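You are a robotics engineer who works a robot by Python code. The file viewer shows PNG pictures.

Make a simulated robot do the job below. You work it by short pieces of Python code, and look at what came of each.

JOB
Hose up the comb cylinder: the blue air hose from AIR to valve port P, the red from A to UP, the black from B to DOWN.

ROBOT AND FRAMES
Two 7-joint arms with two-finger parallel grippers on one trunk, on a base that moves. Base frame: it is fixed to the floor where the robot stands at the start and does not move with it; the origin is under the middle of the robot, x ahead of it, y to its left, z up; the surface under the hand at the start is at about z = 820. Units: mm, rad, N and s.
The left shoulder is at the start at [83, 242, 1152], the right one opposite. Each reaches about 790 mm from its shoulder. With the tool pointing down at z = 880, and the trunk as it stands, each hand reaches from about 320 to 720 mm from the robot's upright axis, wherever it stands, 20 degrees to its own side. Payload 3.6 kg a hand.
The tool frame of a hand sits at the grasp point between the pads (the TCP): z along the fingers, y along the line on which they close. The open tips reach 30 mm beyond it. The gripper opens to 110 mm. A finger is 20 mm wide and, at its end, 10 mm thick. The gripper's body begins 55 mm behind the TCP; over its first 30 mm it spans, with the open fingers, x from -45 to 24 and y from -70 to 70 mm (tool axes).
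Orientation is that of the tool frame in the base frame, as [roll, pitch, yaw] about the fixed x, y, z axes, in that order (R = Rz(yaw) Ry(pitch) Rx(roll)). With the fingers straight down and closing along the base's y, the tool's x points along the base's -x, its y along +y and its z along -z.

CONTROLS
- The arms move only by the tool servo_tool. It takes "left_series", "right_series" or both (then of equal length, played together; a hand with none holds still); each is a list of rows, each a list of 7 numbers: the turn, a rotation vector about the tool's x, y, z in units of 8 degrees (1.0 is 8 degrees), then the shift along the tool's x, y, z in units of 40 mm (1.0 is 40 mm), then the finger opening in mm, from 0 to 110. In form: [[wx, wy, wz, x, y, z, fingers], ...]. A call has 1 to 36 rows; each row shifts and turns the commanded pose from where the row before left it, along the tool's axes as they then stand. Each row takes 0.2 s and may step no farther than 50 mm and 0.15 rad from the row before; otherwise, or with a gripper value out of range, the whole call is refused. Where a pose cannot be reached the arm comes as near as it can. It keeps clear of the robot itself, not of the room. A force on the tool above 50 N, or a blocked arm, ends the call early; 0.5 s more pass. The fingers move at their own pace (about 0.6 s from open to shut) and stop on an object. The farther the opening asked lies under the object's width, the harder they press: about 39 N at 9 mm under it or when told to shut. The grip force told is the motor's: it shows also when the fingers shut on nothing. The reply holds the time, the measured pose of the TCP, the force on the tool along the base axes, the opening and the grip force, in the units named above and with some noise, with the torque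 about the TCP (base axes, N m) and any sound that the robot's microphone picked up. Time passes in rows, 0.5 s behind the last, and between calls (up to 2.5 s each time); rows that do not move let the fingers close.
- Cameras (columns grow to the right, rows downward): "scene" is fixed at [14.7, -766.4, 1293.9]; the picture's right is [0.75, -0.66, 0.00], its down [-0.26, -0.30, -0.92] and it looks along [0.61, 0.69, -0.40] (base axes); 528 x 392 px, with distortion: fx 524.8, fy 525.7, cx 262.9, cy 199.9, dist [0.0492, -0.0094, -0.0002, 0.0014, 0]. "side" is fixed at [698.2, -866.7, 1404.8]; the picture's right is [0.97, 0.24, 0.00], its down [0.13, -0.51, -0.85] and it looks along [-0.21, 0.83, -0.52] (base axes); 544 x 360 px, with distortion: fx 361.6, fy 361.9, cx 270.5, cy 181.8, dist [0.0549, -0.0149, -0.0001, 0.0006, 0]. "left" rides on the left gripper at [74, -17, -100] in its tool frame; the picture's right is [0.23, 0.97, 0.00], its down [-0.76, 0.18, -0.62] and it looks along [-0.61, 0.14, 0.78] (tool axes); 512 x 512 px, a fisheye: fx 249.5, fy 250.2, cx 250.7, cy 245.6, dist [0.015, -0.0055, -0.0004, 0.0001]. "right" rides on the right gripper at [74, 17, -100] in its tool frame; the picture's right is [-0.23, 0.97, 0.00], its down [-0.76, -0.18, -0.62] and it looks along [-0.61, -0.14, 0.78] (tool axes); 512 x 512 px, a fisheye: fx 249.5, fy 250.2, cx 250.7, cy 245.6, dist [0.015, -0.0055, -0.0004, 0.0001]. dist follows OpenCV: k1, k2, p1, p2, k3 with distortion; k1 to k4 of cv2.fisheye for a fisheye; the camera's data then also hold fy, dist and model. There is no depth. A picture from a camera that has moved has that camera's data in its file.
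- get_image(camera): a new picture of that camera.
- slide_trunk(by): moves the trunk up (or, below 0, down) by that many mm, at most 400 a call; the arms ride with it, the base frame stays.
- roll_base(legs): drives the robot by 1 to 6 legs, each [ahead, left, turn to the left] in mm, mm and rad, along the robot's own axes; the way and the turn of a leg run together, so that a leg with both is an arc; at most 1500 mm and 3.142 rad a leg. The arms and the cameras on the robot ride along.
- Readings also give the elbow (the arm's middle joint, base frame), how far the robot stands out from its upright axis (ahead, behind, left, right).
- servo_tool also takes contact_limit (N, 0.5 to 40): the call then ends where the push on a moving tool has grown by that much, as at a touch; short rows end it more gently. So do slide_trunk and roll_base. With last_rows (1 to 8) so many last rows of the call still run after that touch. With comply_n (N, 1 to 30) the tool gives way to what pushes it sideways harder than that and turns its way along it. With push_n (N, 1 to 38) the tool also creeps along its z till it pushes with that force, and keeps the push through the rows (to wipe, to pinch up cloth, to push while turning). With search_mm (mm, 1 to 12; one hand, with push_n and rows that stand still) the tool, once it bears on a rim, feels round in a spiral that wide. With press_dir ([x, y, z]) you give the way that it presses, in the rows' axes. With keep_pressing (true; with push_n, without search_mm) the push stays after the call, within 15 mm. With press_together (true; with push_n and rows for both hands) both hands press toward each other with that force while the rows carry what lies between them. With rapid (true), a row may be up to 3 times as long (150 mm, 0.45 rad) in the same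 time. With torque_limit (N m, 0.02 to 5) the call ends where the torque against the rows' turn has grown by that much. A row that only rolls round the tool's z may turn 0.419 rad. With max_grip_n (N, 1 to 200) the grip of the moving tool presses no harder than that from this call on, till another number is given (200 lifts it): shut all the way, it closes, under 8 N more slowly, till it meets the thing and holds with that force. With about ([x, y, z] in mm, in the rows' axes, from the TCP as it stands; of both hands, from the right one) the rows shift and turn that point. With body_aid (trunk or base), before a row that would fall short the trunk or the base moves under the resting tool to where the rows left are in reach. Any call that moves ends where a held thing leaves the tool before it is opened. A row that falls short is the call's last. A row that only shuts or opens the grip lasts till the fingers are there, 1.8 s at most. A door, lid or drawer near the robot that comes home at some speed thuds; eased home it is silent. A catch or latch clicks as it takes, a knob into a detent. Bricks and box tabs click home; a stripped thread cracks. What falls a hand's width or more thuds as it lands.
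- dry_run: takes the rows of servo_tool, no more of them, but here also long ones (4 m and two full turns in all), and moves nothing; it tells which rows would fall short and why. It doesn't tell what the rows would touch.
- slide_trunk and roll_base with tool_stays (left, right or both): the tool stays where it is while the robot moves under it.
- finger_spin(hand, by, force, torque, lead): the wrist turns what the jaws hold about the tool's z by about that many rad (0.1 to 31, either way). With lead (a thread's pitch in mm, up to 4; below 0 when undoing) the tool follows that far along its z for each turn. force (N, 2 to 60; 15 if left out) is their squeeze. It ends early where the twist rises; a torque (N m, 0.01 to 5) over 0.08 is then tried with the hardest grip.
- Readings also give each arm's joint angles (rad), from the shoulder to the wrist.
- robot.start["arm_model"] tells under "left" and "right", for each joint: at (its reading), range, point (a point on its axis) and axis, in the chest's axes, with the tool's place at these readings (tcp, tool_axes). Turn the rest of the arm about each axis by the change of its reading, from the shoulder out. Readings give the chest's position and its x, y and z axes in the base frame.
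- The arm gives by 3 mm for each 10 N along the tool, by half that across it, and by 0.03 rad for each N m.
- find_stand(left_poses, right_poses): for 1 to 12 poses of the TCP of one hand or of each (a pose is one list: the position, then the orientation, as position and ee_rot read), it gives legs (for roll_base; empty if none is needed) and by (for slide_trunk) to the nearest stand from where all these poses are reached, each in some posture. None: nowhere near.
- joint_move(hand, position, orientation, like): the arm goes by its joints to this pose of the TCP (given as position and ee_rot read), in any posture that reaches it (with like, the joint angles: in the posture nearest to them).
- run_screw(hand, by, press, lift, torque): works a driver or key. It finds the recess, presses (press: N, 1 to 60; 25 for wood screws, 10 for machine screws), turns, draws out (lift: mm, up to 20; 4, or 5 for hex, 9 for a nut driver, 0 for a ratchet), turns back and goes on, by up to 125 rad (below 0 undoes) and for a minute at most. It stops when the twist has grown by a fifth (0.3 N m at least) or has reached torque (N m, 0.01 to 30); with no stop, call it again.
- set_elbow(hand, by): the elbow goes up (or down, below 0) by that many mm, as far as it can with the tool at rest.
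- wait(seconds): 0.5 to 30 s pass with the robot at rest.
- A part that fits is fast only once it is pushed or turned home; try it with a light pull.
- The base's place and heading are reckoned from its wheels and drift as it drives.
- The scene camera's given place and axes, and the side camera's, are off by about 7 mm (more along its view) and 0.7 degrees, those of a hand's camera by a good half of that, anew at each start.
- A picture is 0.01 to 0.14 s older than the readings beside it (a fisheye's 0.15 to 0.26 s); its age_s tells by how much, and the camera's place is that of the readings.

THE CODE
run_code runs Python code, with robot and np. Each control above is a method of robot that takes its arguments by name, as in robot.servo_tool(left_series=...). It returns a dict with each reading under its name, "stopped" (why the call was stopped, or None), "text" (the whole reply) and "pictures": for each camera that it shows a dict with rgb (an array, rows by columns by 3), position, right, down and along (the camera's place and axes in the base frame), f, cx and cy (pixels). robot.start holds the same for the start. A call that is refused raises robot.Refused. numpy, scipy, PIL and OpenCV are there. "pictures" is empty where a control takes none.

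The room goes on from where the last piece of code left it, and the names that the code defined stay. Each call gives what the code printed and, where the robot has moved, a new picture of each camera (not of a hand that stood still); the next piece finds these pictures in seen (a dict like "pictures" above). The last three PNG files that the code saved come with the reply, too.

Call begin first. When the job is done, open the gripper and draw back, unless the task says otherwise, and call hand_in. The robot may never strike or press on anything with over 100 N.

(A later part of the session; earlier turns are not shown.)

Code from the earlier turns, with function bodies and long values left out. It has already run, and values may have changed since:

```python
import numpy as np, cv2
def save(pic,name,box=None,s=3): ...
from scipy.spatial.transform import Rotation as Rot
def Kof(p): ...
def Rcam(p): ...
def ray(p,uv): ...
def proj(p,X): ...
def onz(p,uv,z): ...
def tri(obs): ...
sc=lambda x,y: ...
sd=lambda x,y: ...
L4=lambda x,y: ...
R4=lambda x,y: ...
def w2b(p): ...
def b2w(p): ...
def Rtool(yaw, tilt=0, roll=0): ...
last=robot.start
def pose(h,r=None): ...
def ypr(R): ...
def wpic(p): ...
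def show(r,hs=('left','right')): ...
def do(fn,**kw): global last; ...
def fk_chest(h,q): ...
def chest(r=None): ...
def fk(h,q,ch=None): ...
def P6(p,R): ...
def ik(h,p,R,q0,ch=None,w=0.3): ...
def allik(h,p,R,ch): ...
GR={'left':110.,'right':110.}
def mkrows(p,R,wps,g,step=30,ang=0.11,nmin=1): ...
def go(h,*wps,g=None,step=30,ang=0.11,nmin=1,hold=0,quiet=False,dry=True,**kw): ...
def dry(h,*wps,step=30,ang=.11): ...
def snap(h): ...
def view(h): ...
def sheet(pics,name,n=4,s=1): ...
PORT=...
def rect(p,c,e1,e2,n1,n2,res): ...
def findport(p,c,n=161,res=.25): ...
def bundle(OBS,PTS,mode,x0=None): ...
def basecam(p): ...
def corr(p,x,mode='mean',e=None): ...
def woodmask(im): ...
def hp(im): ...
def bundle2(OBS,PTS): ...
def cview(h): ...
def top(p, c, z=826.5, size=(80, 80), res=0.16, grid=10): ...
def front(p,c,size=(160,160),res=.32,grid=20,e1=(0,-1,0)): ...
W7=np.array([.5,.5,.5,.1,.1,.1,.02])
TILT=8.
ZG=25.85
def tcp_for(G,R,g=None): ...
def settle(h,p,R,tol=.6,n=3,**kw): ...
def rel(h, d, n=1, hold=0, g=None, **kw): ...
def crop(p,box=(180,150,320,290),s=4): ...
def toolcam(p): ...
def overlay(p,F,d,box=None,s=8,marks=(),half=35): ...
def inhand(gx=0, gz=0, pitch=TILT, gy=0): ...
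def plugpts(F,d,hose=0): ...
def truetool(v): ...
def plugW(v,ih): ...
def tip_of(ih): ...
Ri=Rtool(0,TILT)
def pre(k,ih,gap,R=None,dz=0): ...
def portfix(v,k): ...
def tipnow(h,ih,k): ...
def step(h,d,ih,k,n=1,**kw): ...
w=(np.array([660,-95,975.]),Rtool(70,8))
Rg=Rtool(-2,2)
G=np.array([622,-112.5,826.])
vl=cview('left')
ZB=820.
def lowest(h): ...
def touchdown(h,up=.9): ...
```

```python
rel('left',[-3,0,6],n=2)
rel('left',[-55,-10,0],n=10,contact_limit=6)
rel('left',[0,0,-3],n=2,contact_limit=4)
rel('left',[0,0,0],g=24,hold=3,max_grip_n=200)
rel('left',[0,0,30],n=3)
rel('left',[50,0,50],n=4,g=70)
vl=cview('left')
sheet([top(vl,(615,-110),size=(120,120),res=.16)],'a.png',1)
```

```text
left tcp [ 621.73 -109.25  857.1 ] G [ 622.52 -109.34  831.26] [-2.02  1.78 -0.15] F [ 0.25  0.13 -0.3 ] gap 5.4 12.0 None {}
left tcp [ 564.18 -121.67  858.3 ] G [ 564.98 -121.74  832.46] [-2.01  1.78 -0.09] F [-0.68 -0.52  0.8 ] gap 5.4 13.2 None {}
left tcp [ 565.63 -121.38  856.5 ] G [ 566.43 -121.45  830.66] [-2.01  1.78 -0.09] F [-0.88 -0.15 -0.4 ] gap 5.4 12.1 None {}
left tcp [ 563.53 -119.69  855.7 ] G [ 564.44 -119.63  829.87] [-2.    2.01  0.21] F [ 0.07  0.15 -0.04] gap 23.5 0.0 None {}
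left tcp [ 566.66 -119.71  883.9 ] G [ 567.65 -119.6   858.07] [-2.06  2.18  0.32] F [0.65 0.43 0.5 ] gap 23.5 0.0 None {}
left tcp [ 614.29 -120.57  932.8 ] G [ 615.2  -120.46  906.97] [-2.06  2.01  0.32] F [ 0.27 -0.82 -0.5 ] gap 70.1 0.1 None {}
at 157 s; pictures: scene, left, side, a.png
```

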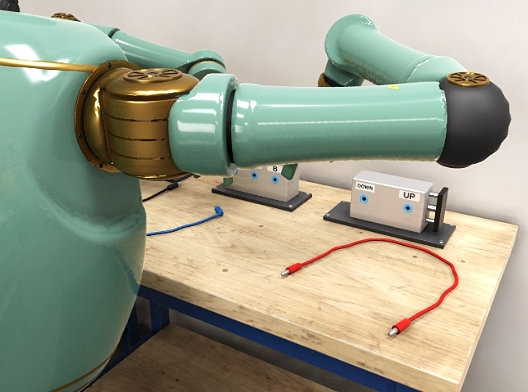

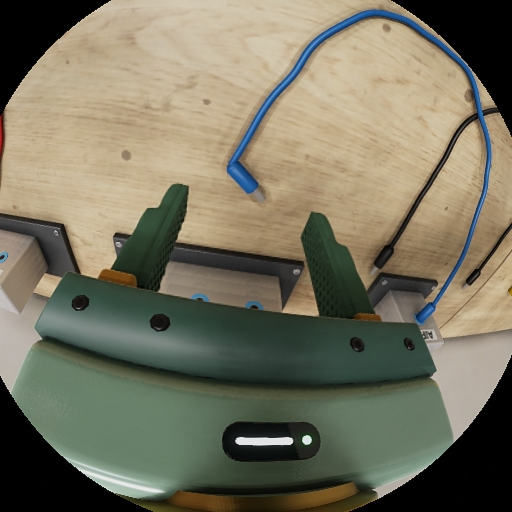

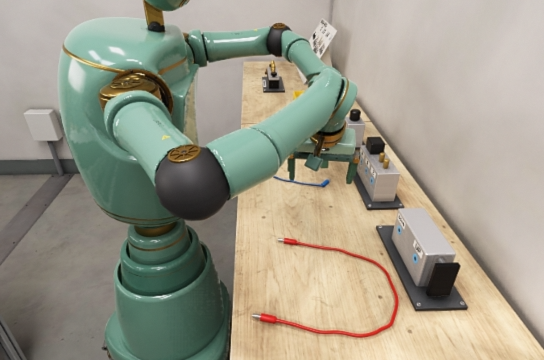

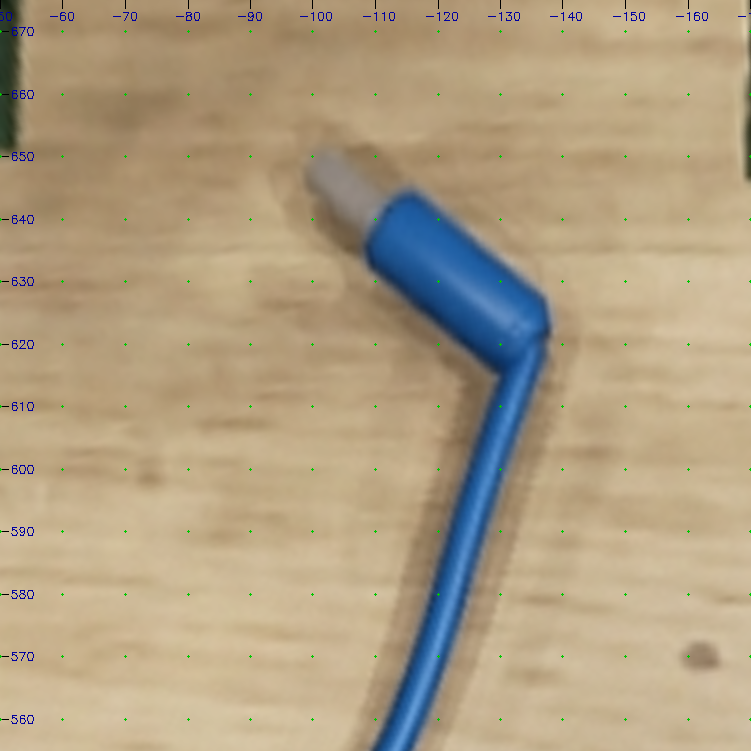

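```python
from scipy.optimize import minimize
from scipy.ndimage import map_coordinates
def score(p,col):
    f=np.asarray(p['rgb']).astype(float);s=f.sum(2)+40
    if col=='blue': m=(f[...,2]-f[...,0])/s*3+.15
    elif col=='red': m=(f[...,0]-f[...,1])/s*2.2-.1
    else: m=(95-f.max(2))/60
    return np.clip(m,0,1)
def hullpts(p,F,d,n=120):
    uv=proj(p,plugpts(F,d)[1]).astype(np.float32);h=cv2.convexHull(uv)[:,0];h=np.r_[h,h[:1]].astype(float)
    s=np.r_[0,np.cumsum(np.linalg.norm(np.diff(h,axis=0),axis=1))];t=np.linspace(0,s[-1],n,endpoint=False)
    P_=np.c_[np.interp(t,s,h[:,0]),np.interp(t,s,h[:,1])];tg=np.roll(P_,-1,0)-np.roll(P_,1,0);nr=np.c_[tg[:,1],-tg[:,0]];nr/=np.linalg.norm(nr,axis=1)[:,None]
    if ((P_-P_.mean(0))*nr).sum()<0: nr=-nr
    return P_,nr
def edgecost(p,m,F,d):
    P_,nr=hullpts(p,F,d);g=lambda Q:map_coordinates(m,[Q[:,1],Q[:,0]],order=1)
    return -sum((g(P_-k*nr)-g(P_+k*nr)).mean() for k in(.5,1.2,2.2))/3
def hd(a_,el=0): return np.array([np.cos(np.radians(a_))*np.cos(np.radians(el)),np.sin(np.radians(a_))*np.cos(np.radians(el)),np.sin(np.radians(el))])
def fitplug(p,col,u,v,a_,z=827.):
    m=score(p,col);f=lambda x:edgecost(p,m,np.array([x[0],x[1],z]),hd(x[2]));best=None
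    for du in(-3,0,3):
        for dv in(-3,0,3):
            x0=np.array([u+du,v+dv,a_]);s=minimize(f,x0,method='Nelder-Mead',options=dict(initial_simplex=np.r_[[x0],x0+np.diag([2,2,5])],xatol=.05,fatol=1e-4))
            if best is None or s.fun<best.fun:best=s
    print('plug',best.x,round(best.fun,2));return np.array([best.x[0],best.x[1],z]),best.x[2]
Fp,ap=fitplug(vl,'blue',638,-112.5,49)
Rg=Rtool(ap,TILT);G=Fp-14*hd(ap)
go('left',(tcp_for(G+[0,0,40],Rg),Rg),(tcp_for(G+[0,0,18],Rg),Rg),g=44,step=20)
v1=cview('left');Fp2,ap2=fitplug(v1,'blue',*Fp[:2],ap)
sheet([overlay(vl,Fp,hd(ap)),overlay(v1,Fp2,hd(ap2))],'a.png',2)
```

```text
plug [ 638.24 -112.82   49.63] -0.7
left p [ 628.69 -125.81  871.3 ] ytr [49.97  7.62 -0.32] F [-0.56 -0.46 -1.1 ] gap 44.1 grip 0.1 q [ 1.71  0.09 -1.82  1.39 -2.18  1.66 -1.45]
   left joints allow a turn about the tool's z of : [1.571, -4.712]
   err [1.85 0.42 0.7 ] [-0.49  0.    0.34]
plug [ 638.44 -113.22   49.3 ] -0.64
at 160 s; pictures: scene, left, side, a.png
```

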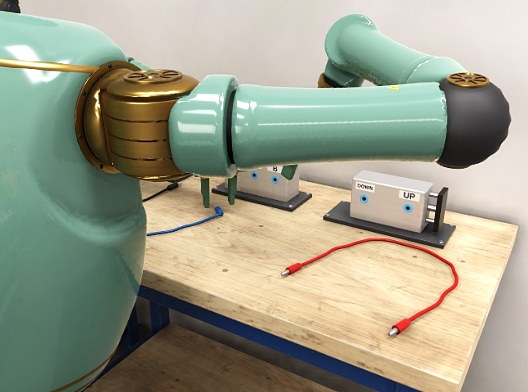

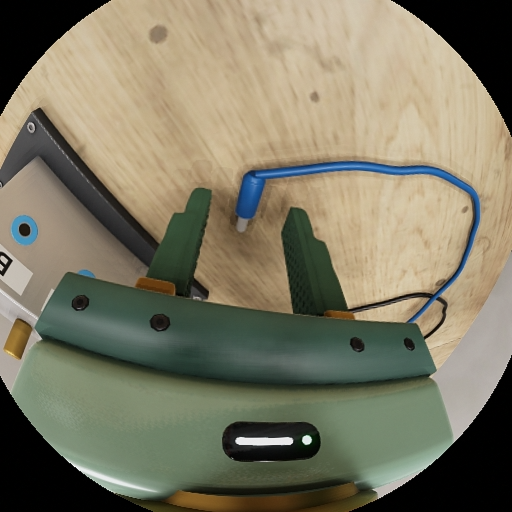

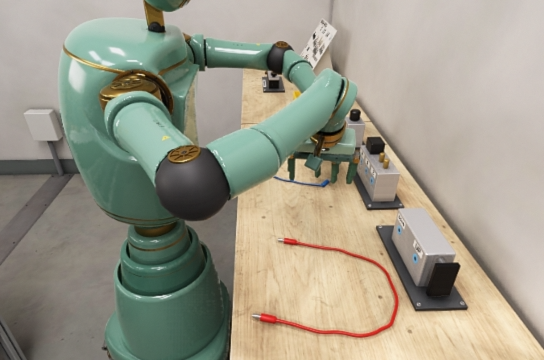

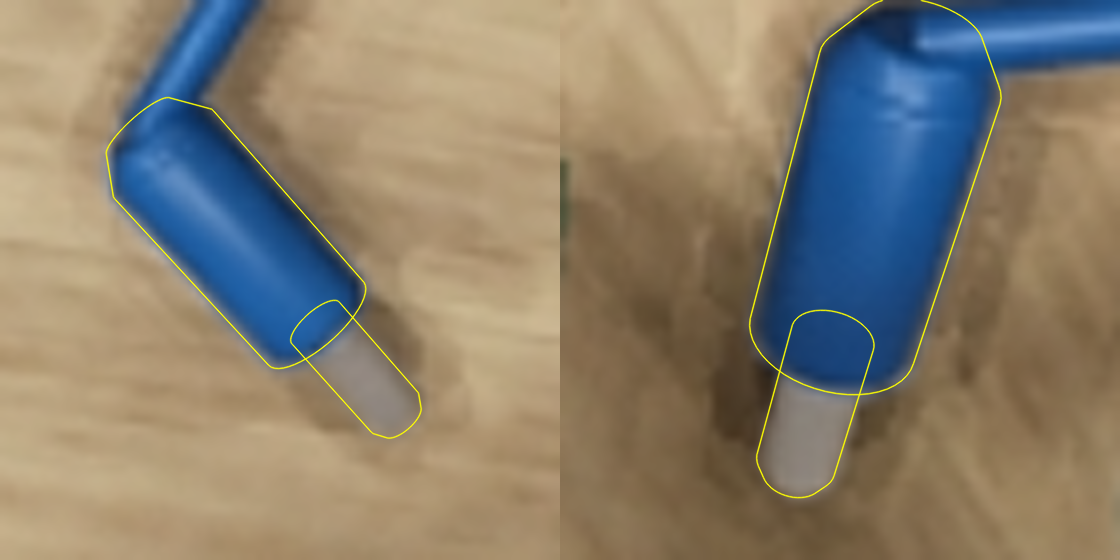

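```python
def relR(h,d,Rerr=None,n=1,g=None,**kw):
    # shift the grip point by d and turn by Rerr (bench axes) about it
    if g is not None: GR[h]=g
    p,R=pose(h);R1=R if Rerr is None else Rerr@R
    Gp=p+R@[0,0,ZG]+np.array(d,float)
    return go(h,(tcp_for(Gp,R1),R1),nmin=n,quiet=True,**kw)
def grasp(h,v,Fp,ap,back=14,gap=28,tilt=None):
    pT,RT=truetool(v);Rg=Rtool(ap,TILT if tilt is None else tilt);d=Fp-back*hd(ap)-(pT+RT@[0,0,ZG]);d[2]=0
    print('corr',d,np.degrees(Rot.from_matrix(Rg@RT.T).as_rotvec()))
    relR(h,d,Rg@RT.T,n=2,g=gap)
    touchdown(h)
    rel(h,[0,0,0],g=18,hold=1)
    rel(h,[0,0,0],g=0,hold=3)
    va=cview(h)
    rel(h,[0,0,30],n=4,hold=1)
    return va,cview(h)
va,vb=grasp('left',v1,Fp2,ap2)
ih=inhand(-2,0)
sheet([overlay(toolcam(va),*ih,half=40,s=8),overlay(toolcam(vb),*ih,half=40,s=8)],'a.png',2)
```

```text
corr [-1.01 -0.73  0.  ] [ 0.36  0.01 -0.54]
left tcp [ 626.1  -127.42  857.  ] G [ 628.3  -124.73  831.39] [49.3   7.73  0.2 ] F [-0.02  0.63 -0.4 ] gap 28.4 0.0 None {}
left tcp [ 627.12 -126.48  851.7 ] G [ 629.32 -123.78  826.09] [49.3   7.73  0.2 ] F [-0.77 -0.81  0.1 ] gap 28.4 0.0 stopped in row 9 (left hand): the force on the tool changed by as much as was asked; the commanded pose now lies on the row's line, as far along as the tool got {}
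lowest at touch 820.5418098178151
left tcp [ 627.53 -126.5   852.1 ] G [ 629.73 -123.8   826.49] [49.3   7.73  0.2 ] F [0.15 0.05 0.01] gap 28.4 0.1 None {}
left tcp [ 626.88 -126.93  852.7 ] G [ 629.08 -124.23  827.09] [49.3   7.73  0.2 ] F [-0.01  0.01  0.13] gap 17.8 0.1 None {}
left tcp [ 627.25 -126.41  851.3 ] G [ 629.66 -123.5   825.73] [49.4   8.42  0.15] F [0.19 0.27 0.34] gap 11.9 39.2 None {}
left tcp [ 626.39 -126.15  882.1 ] G [ 628.76 -123.33  856.51] [49.34  8.19  0.09] F [-0.06 -0.19 -1.  ] gap 11.9 39.4 None {}
at 169 s; pictures: scene, left, side, a.png
```

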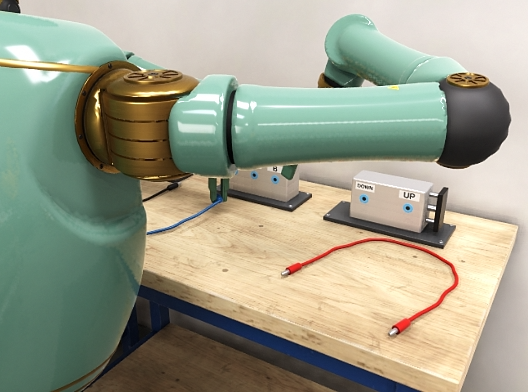

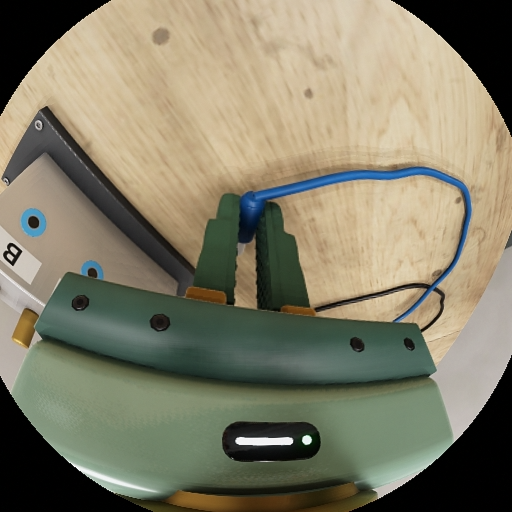

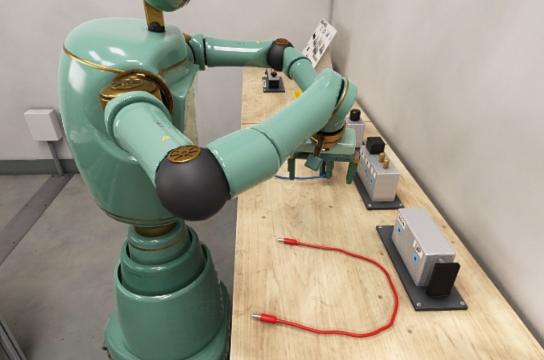

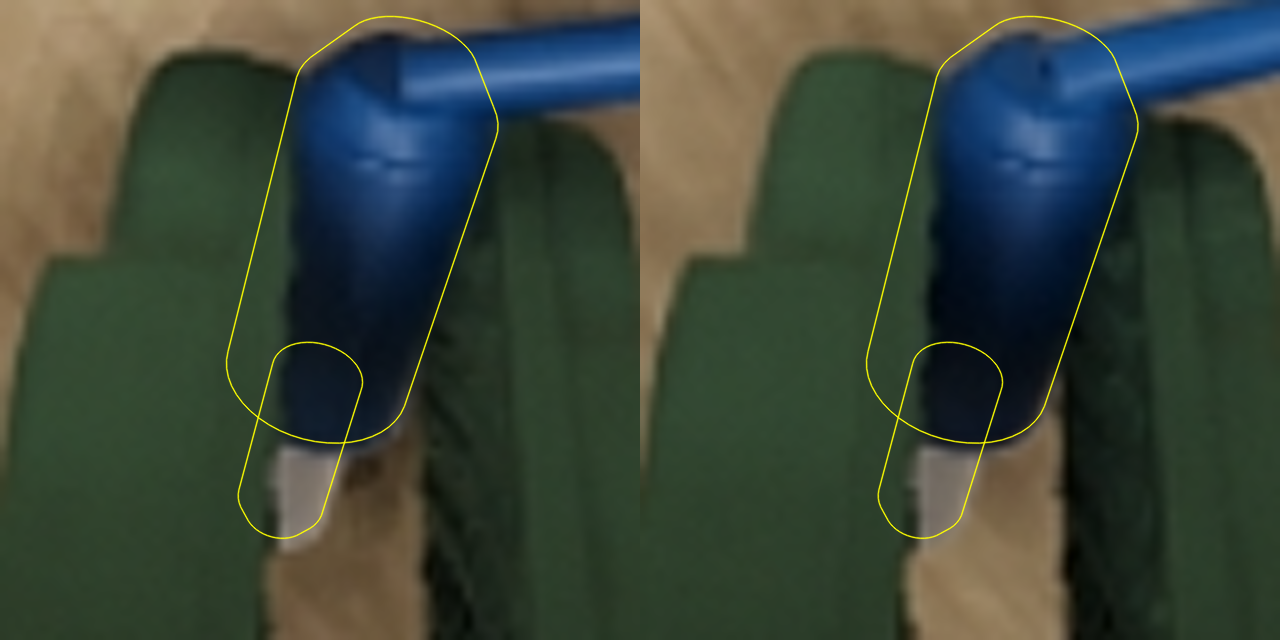

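```python
ih=inhand(-1.5,-.6)
ws=[(pre('P',ih,60,dz=8),Ri),(pre('P',ih,20),Ri)]
dry('left',*ws,(pre('P',ih,-22),Ri))
r=go('left',*ws,step=15)
r=go('right',(np.array([625,-225,935.]),Rtool(72,38)),step=25)
vl=cview('left');F,d=plugW(vl,ih);e=F+16*d-PORT['P'];print(e)
rel('left',np.array([-6,0,0])-e,n=4,hold=1)
def both(h,ih,k,o=None):
    o=o or ('right' if h=='left' else 'left')
    vo=cview(o);vh=cview(h);F,d=plugW(vh,ih);print('tip-port',F+16*d-PORT[k],d*57.3)
    sheet([overlay(vh,F,d,marks=[PORT[k]],half=45,s=8),overlay(vo,F,d,marks=[PORT[k]],half=36,s=10)],'a.png',2);return vh,vo
vl,vr=both('left',ih,'P')
```

```text
every row is in reach
left p [686.28 -92.38 906.3 ] ytr [-0.03  7.62 -0.2 ] F [ 0.5   0.27 -0.4 ] gap 11.9 grip 38.9 q [ 1.82  0.17 -1.87  1.3  -1.98  1.48 -2.44]
   left joints allow a turn about the tool's z of : [0.524, -5.76]
   err [ 0.62 -2.38  1.8 ] [-0.2   0.38 -0.03]
right p [ 624.28 -225.06  934.5 ] ytr [71.94 38.04 -0.03] F [-0.22 -0.04 -0.7 ] gap 110.2 grip 0.1 q [ 1.46  0.82 -1.42  1.89  1.81 -1.08  0.05]
   right joints allow a turn about the tool's z of : [3.84, -3.142]
   err [-0.72 -0.06 -0.5 ] [ 0.03 -0.04 -0.06]
[-19.73  -2.23   1.27]
left tcp [700.26 -87.35 904.8 ] G [703.69 -87.45 879.18] [-0.03  7.62 -0.2 ] F [0.63 0.02 0.3 ] gap 11.9 38.9 None {}
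tip-port [-5.48  2.32 -0.31] [57.3  -0.02 -0.34]
at 177 s; pictures: scene, right, left, side, a.png
```

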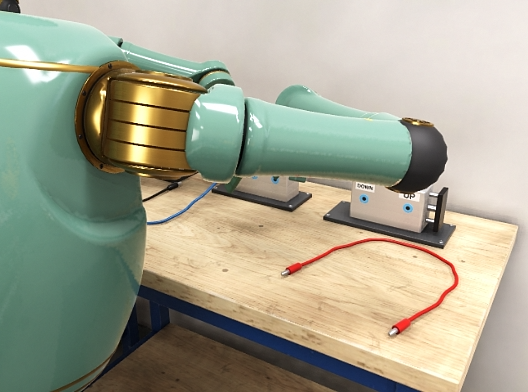

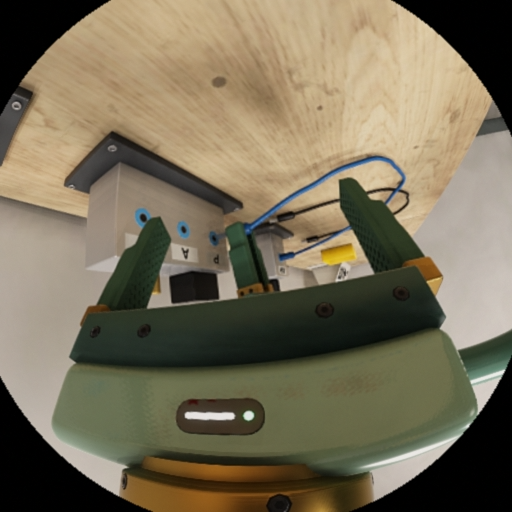

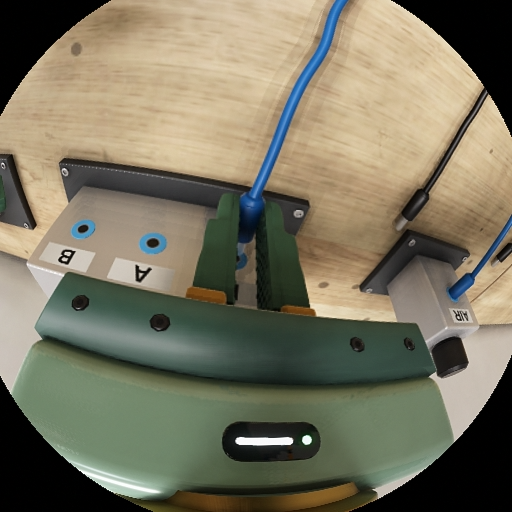

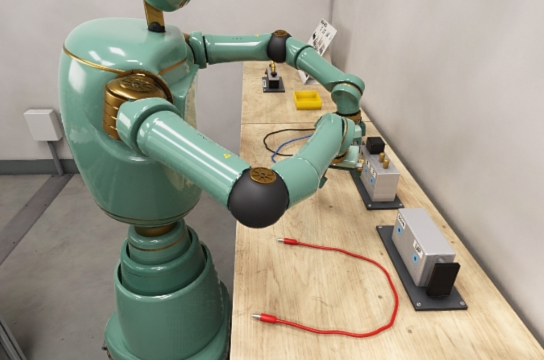

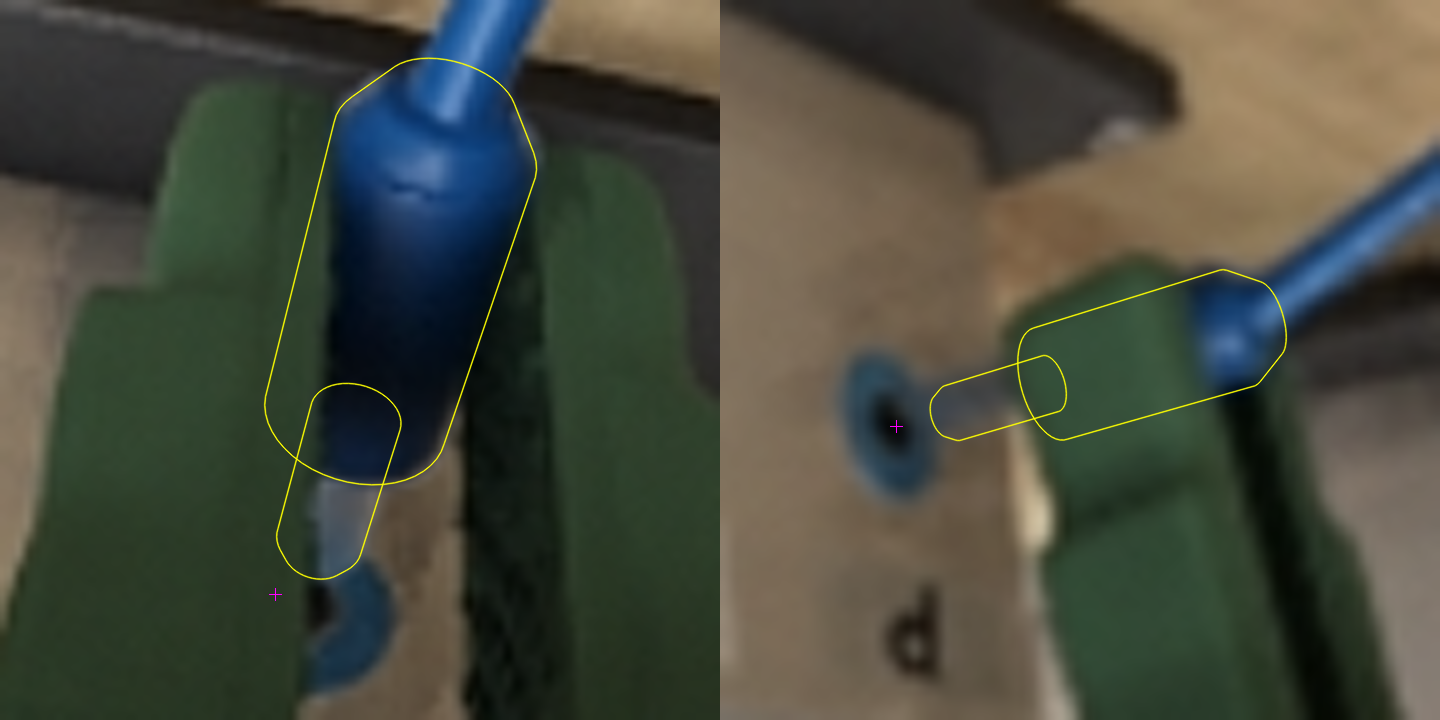

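```python
def feed(h,ih,k):
    r=rel(h,[14,0,0],n=14,contact_limit=5);print(tipnow(h,ih,k),r.get('heard'))
    return tipnow(h,ih,k)[0]
def push(h,ih,k,fmax=24):
    F=np.zeros(3);snapped=False
    for i in range(22):
        r,F,ex=step(h,[1.6,np.clip(F[1]*.12,-.5,.5),np.clip(F[2]*.12,-.5,.5)],ih,k,n=2)
        if 'heard' in ex: snapped=True
        if F[0]<-(17 if snapped else fmax) or r['stopped']: break
    return snapped,F
dep=feed('left',ih,'P')
if dep>3.5: sn,F=push('left',ih,'P')
vl,vr=both('left',ih,'P')
```

```text
left tcp [705.61 -88.67 903.  ] G [708.98 -88.77 877.37] [-0.03  7.51 -0.2 ] F [-1.73 -0.2  -0.6 ] gap 11.9 38.6 stopped in row 9 (left hand): the force on the tool changed by as much as was asked; the commanded pose now lies on the row's line, as far along as the tool got {}
[-0.27  1.23 -1.79] None
tip-port [-0.81  1.63 -1.33] [57.3  -0.04 -0.49]
at 180 s; pictures: scene, left, side, a.png
```

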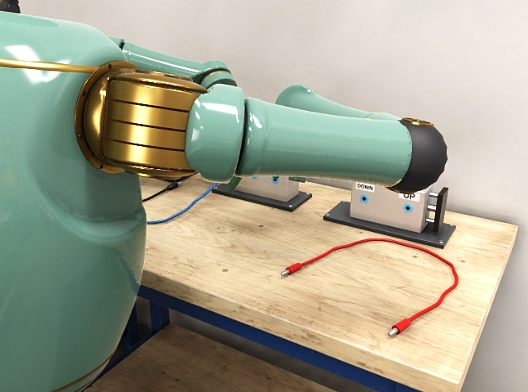

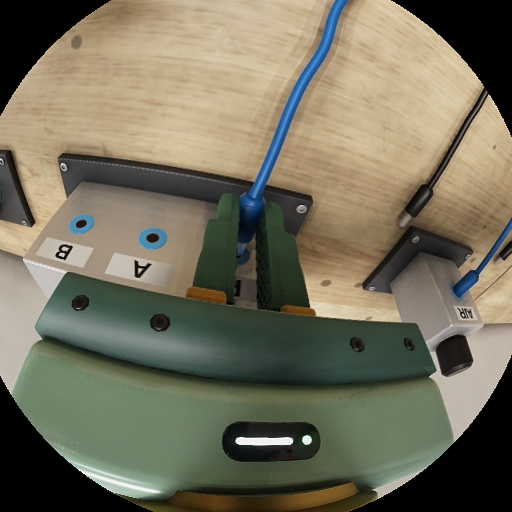

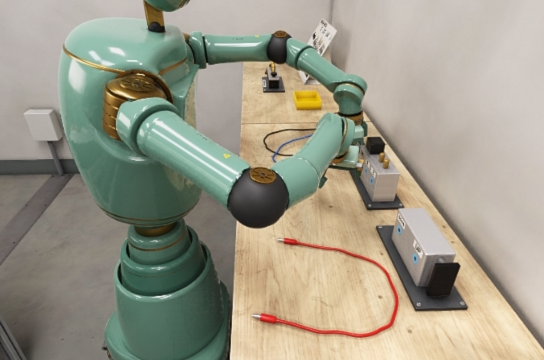

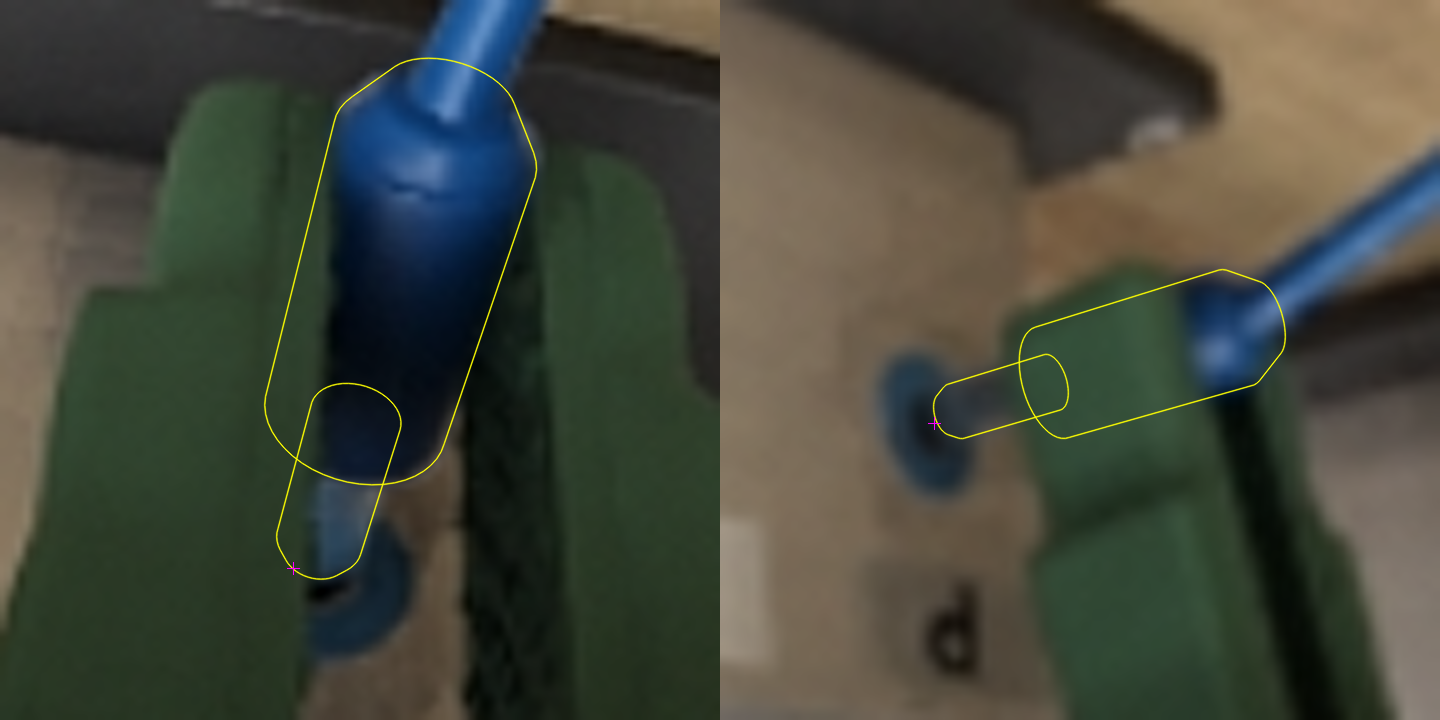

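```python
rel('left',[-2.5,0,0],n=2)
rel('left',[0,-.5,1.4],n=2,hold=2)
dep=feed('left',ih,'P')
if dep>3.5: sn,F=push('left',ih,'P')
vl,vr=both('left',ih,'P')
```

```text
left tcp [703.28 -88.07 903.  ] G [706.71 -88.16 877.38] [-0.03  7.62 -0.2 ] F [0.91 0.24 0.2 ] gap 11.9 39.0 None {}
left tcp [703.63 -87.96 905.2 ] G [707.05 -88.06 879.58] [-0.03  7.62 -0.2 ] F [-0.35 -0.35 -0.13] gap 11.9 39.1 None {}
left tcp [711.86 -89.43 905.1 ] G [715.23 -89.65 879.47] [-0.41  7.51 -0.43] F [-0.78 -1.54  0.5 ] gap 11.9 38.8 stopped in row 12 (left hand): the force on the tool changed by as much as was asked; the commanded pose now lies on the row's line, as far along as the tool got {}
[5.98 0.14 0.31] None
tip [5.9  0.26 0.27] F [-3.13 -1.21  1.82] M [-0.04  0.   -0.05] gap 11.9  
tip [6.   0.3  0.34] F [-5.26 -1.75  1.78] M [-0.06  0.06 -0.1 ] gap 11.9  
tip [ 8.52 -1.22  0.77] F [-3.67 -1.65 -0.85] M [-0.05  0.12 -0.04] gap 11.9  
tip [ 8.97 -1.24  0.84] F [-4.46 -0.46 -0.25] M [-0.02  0.14 -0.02] gap 11.9  
tip [8.58 1.47 0.74] F [-7.28 -0.49 -0.65] M [-0.01  0.21 -0.03] gap 11.9  
tip [10.71  1.03  0.67] F [-10.18   1.06  -0.16] M [0.02 0.23 0.02] gap 11.9  
tip [11.19  1.01  0.6 ] F [-12.14   0.02   0.02] M [-0.    0.27 -0.02] gap 11.9  
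tip [10.9  -1.78  0.6 ] F [-15.71   0.47   0.59] M [-0.01  0.36  0.01] gap 11.9  
tip [14.77  0.75  0.47] F [-11.92   1.9    0.43] M [0.03 0.28 0.01] gap 11.9  {'heard': 'snap'}
tip [16.18  0.75  0.84] F [-11.92   2.32   0.07] M [0.04 0.25 0.04] gap 11.9  
tip [16.15  0.63  0.74] F [-16.18   0.98   0.58] M [0.06 0.35 0.03] gap 11.9  
tip [16.27  0.7   0.84] F [-18.76   0.58   0.03] M [-0.01  0.39  0.03] gap 11.9  
tip-port [15.81  0.12  0.36] [57.28 -0.09 -1.38]
at 199 s; pictures: scene, left, side, a.png
```

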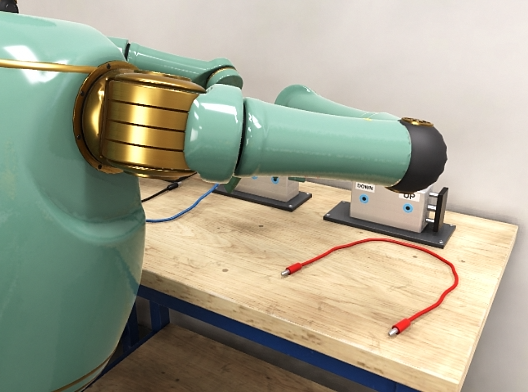

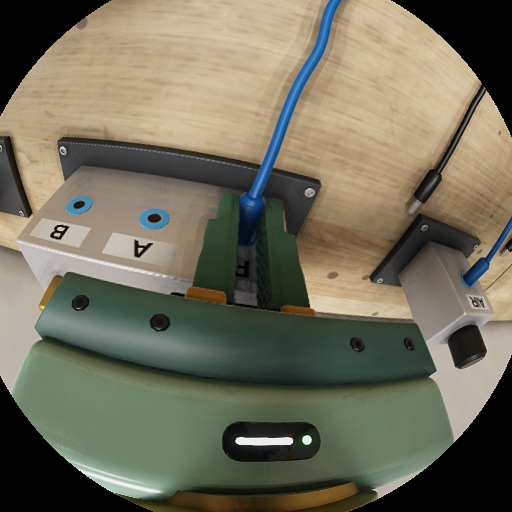

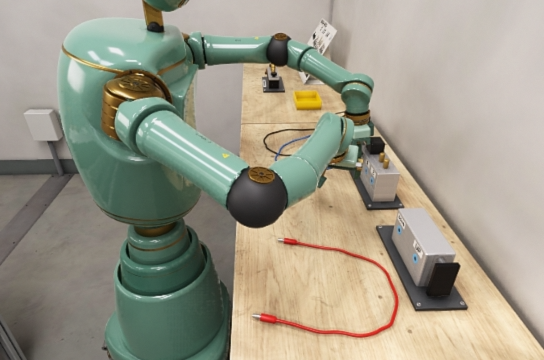

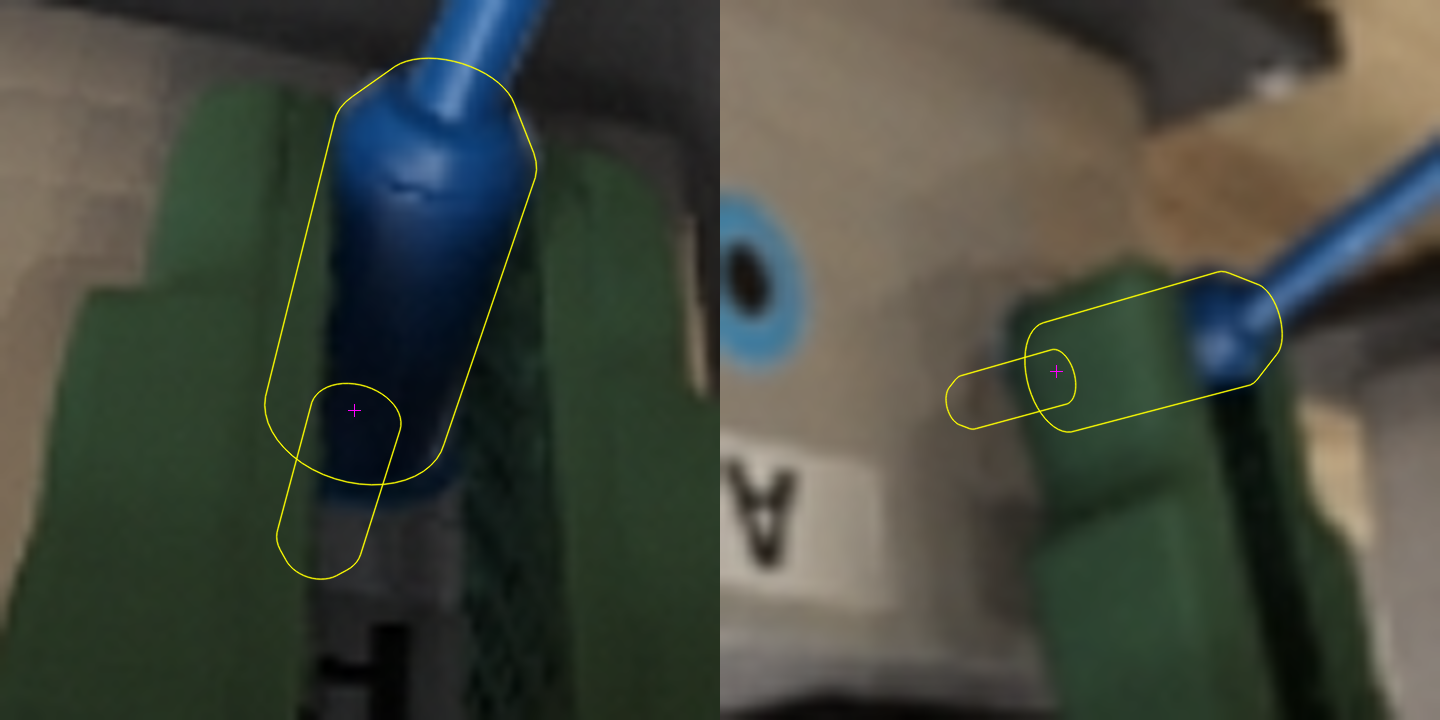

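```python
def pulltest(h,ih,k):
    F=b2w(last[h+'_contact_force'])
    for i in range(14):
        r,F,ex=step(h,[-2.5 if F[0]<-2 else -1.5,np.clip(F[1]*.1,-.4,.4),np.clip(F[2]*.1,-.4,.4)],ih,k,n=2)
        if F[0]>6.5 or r['stopped'] or ex: break
    ok=F[0]>6.5 and tipnow(h,ih,k)[0]>12.5
    if ok: step(h,[(F[0]-2.5)/2.3,0,0],ih,k,n=2)
    return ok
def release(h):
    rel(h,[0,0,0],g=32,hold=3)
    rel(h,[-8,0,8],n=2,contact_limit=6)
    rel(h,[-20,0,60],n=5)
def seated(k,hs=('left','right')):
    vs=[cview(h) for h in hs]
    sheet([overlay(v,PORT[k],np.array([1.,0,0]),half=45,s=8) for v in vs],'a.png',len(vs))
if pulltest('left',ih,'P'):
    release('left');seated('P')
```

```text
tip [16.21  0.82  0.8 ] F [-13.8    0.15   2.14] M [0.02 0.27 0.02] gap 11.9  
tip [16.27  0.75  0.81] F [-8.23 -0.8   1.41] M [ 0.03  0.12 -0.03] gap 11.9  
tip [16.19  0.66  0.87] F [-3.11 -1.33 -0.59] M [-0.03  0.12 -0.02] gap 11.9  
tip [16.23  0.71  0.91] F [ 0.12 -2.19 -1.26] M [-0.04  0.05 -0.04] gap 11.9  
tip [15.48  0.19  1.01] F [ 4.7  -2.86  0.36] M [-0.06 -0.12 -0.1 ] gap 11.9  
tip [15.44  0.28  1.05] F [ 7.97 -4.45 -1.76] M [-0.09 -0.13 -0.12] gap 11.9  
tip [15.51  0.28  1.11] F [ 4.25 -3.19 -1.1 ] M [-0.06 -0.1  -0.06] gap 11.9  
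left tcp [720.96 -89.08 905.1 ] G [724.59 -89.3  879.51] [-0.41  8.08 -0.43] F [ 0.3  -0.48 -0.26] gap 31.5 0.1 None {}
left tcp [711.65 -88.74 912.2 ] G [715.18 -88.73 886.59] [-0.    7.85  0.03] F [-0.04 -0.82 -0.4 ] gap 31.5 0.1 None {}
left tcp [691.14 -89.48 974.1 ] G [694.67 -89.46 948.49] [-0.    7.85  0.03] F [-0.37 -0.2   0.1 ] gap 31.5 0.1 None {}
at 212 s; pictures: scene, left, side, a.png
```

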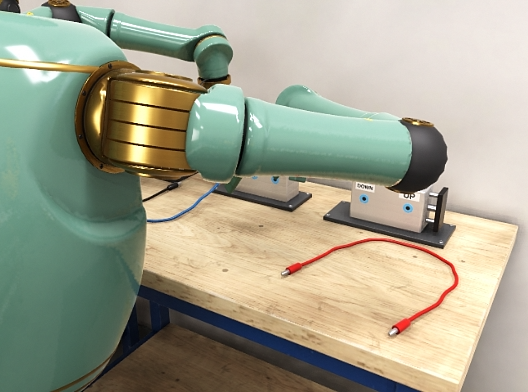

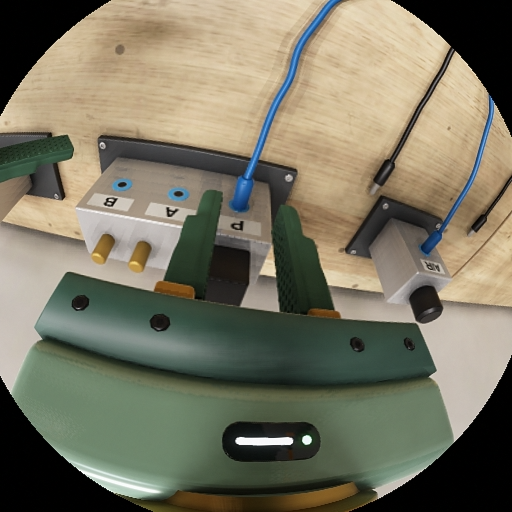

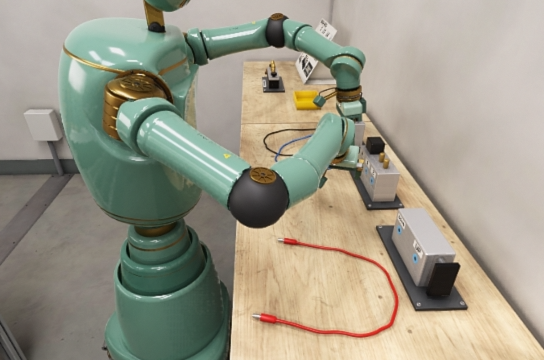

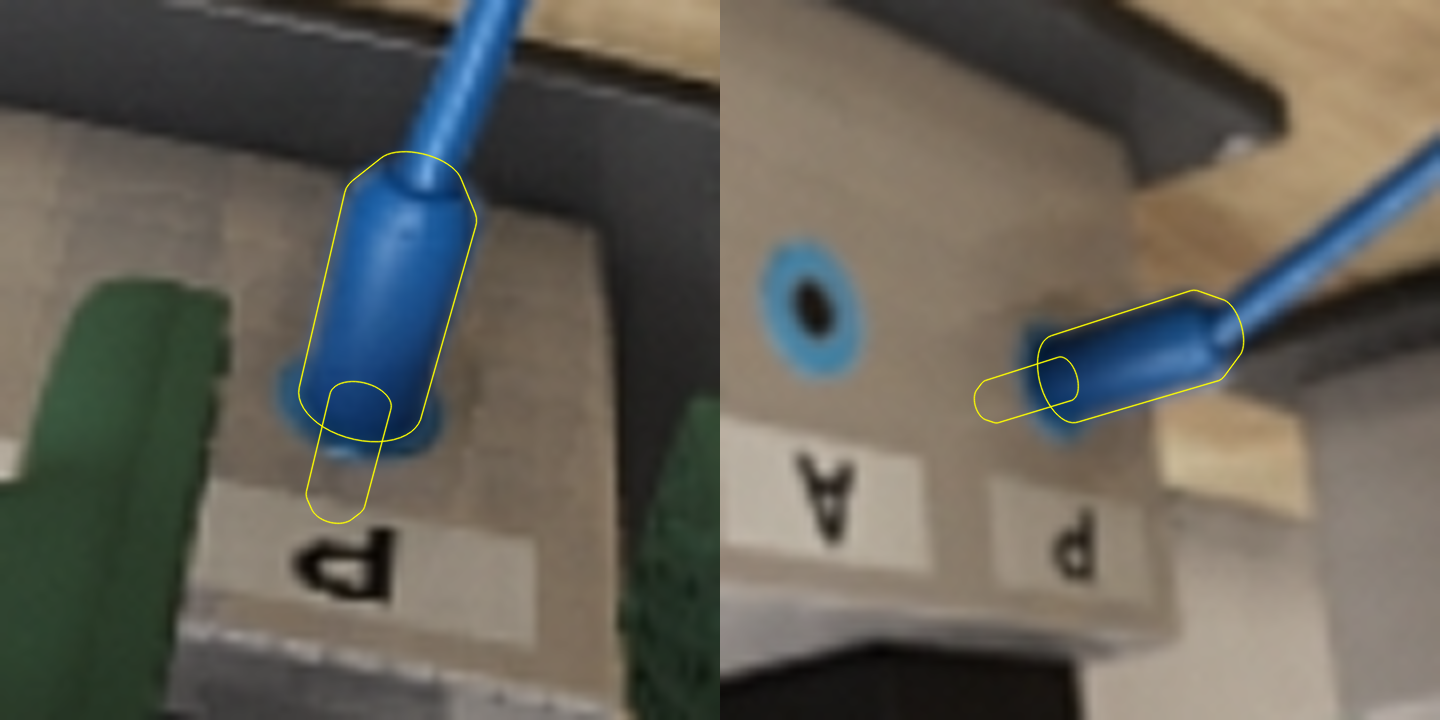

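```python
r=go('right',((560,-400,1000),Rtool(100,20)),quiet=True)
r=go('left',((620,-20,1040),Rtool(5,8)),((540,100,1130),Rtool(20,10)),g=110,quiet=True)
ch=chest();q=np.array(last['right_joint angles'])
for nm,(p,R) in {'pre':((495,-375,920),Rtool(166,8)),'red1':((495,-375,852),Rtool(166,8)),'mid':((530,-280,920),Rtool(90,8)),'m2':((620,-170,920),Rtool(20,8)),'A':((728,-145,905),Rtool(0,8))}.items():
    q,e=ik('right',np.array(p,float),R,q,ch,w=W7);print(nm,q,round(e,2),fk('right',q,ch)[2][3])
p=np.array([540,130,1120.]);R=Rtool(-60,10);q0=np.array(last['left_joint angles'])
q,e=ik('left',p,R,[2.1,.9,-1.7,1.9,2.5,-2.0,0.5],ch,w=W7);print(q,e)
for s in np.linspace(0,1,7): print(fk('left',q0+(q-q0)*s)[0])
print(ik('left',np.array([625,-10,935.]),Rtool(-72,38),q,ch,w=W7))
```

```text
pre [ 1.55  1.07 -1.49  2.18  2.19 -1.92 -1.17] 0.0 [ 366.7  -626.25 1119.37]
red1 [ 1.43  1.04 -1.59  2.12  1.95 -1.73 -1.28] 0.0 [ 367.87 -621.14 1094.62]
mid [ 1.55  0.82 -1.49  2.12  2.   -1.74  0.26] 0.0 [ 423.75 -575.68 1108.81]
m2 [ 1.58  0.36 -1.5   1.68  1.88 -1.84  1.54] 0.0 [ 492.75 -449.74 1104.31]
A [ 1.6   0.06 -1.5   0.98  1.84 -1.75  1.47] 0.0 [ 504.39 -356.44 1107.15]
[ 2.22  1.07 -1.61  2.03  2.61 -2.    0.61] 0.00022265191774223372
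[ 538.66  101.57 1130.21]
[ 505.85  -11.6  1163.69]
[ 521.11  -73.16 1272.4 ]
[ 608.65  -41.18 1341.9 ]
[ 680.07   35.36 1287.94]
[ 646.38   92.78 1176.39]
[ 540.  130. 1120.]
(array([ 1.8 ,  0.83, -1.86,  1.88,  1.94, -0.79, -0.12]), np.float64(0.00038978181582894375))
at 217 s; pictures: scene, right, left, side
```

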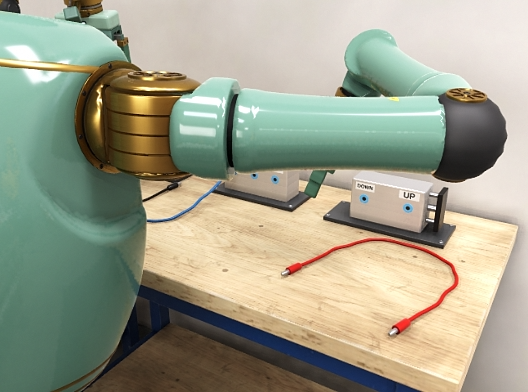

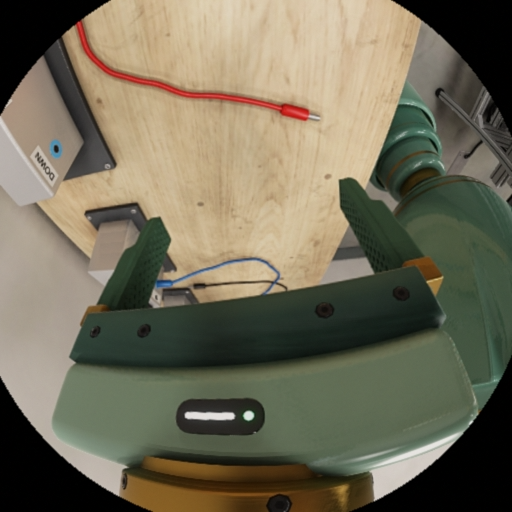

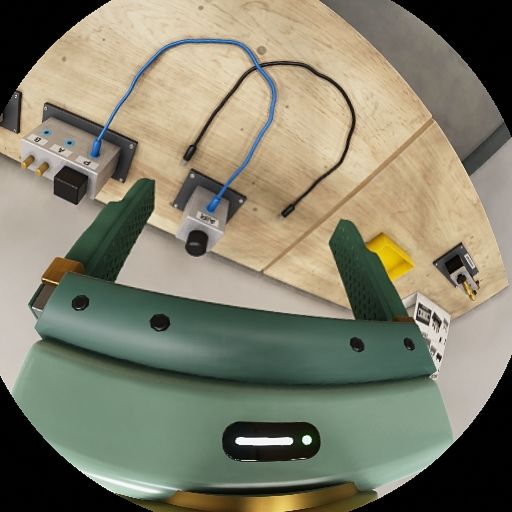

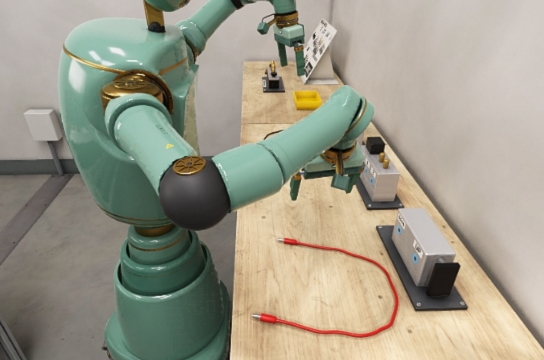

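```python
P=P6(p,R)
r=do(robot.joint_move,hand='left',position=P[:3],orientation=P[3:],like=list(q));show(r,('left',))
Rg=Rtool(166,TILT);G=np.array([500,-377,827.])
dry('right',(tcp_for(G+[0,0,90],Rg),Rg),(tcp_for(G+[0,0,0],Rg),Rg))
go('right',(tcp_for(G+[0,0,90],Rg),Rg),(tcp_for(G+[0,0,50],Rg),Rg),g=44)
vr=cview('right');Fp,ap=fitplug(vr,'red',487,-373,166)
Rg=Rtool(ap,TILT);G=Fp-14*hd(ap)
go('right',(tcp_for(G+[0,0,18],Rg),Rg),step=15)
v1=cview('right');Fp2,ap2=fitplug(v1,'red',*Fp[:2],ap)
sheet([overlay(vr,Fp,hd(ap)),overlay(v1,Fp2,hd(ap2))],'a.png',2)
```

```text
left p [ 541.11  129.87 1120.2 ] ytr [-60.07   9.91  -0.03] F [ 0.32  0.01 -0.5 ] gap 109.6 grip 0.0 q [ 2.23  1.07 -1.61  2.04  2.62 -2.    0.61]
every row is in reach
right p [ 504.07 -375.06  901.2 ] ytr [165.85   8.14   0.32] F [-0.88 -0.15  0.4 ] gap 44.0 grip 0.2 q [ 1.42  1.05 -1.4   2.14  2.15 -1.96 -1.17]
   right joints allow a turn about the tool's z of : [4.363, -2.269]
   err [ 0.58  2.81 -1.4 ] [-0.27  0.21 -0.15]
plug [ 487.71 -372.81  163.39] -0.58
right p [ 505.04 -377.35  872.3 ] ytr [163.22   8.14  -0.09] F [-0.34 -0.42 -0.2 ] gap 44.0 grip 0.0 q [ 1.33  1.04 -1.39  2.11  2.04 -1.88 -1.2 ]
   right joints allow a turn about the tool's z of : [4.363, -1.92]
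   err [0.47 0.49 1.7 ] [ 0.13  0.1  -0.18]
plug [ 487.47 -373.27  163.33] -0.54
at 228 s; pictures: scene, right, left, side, a.png
```

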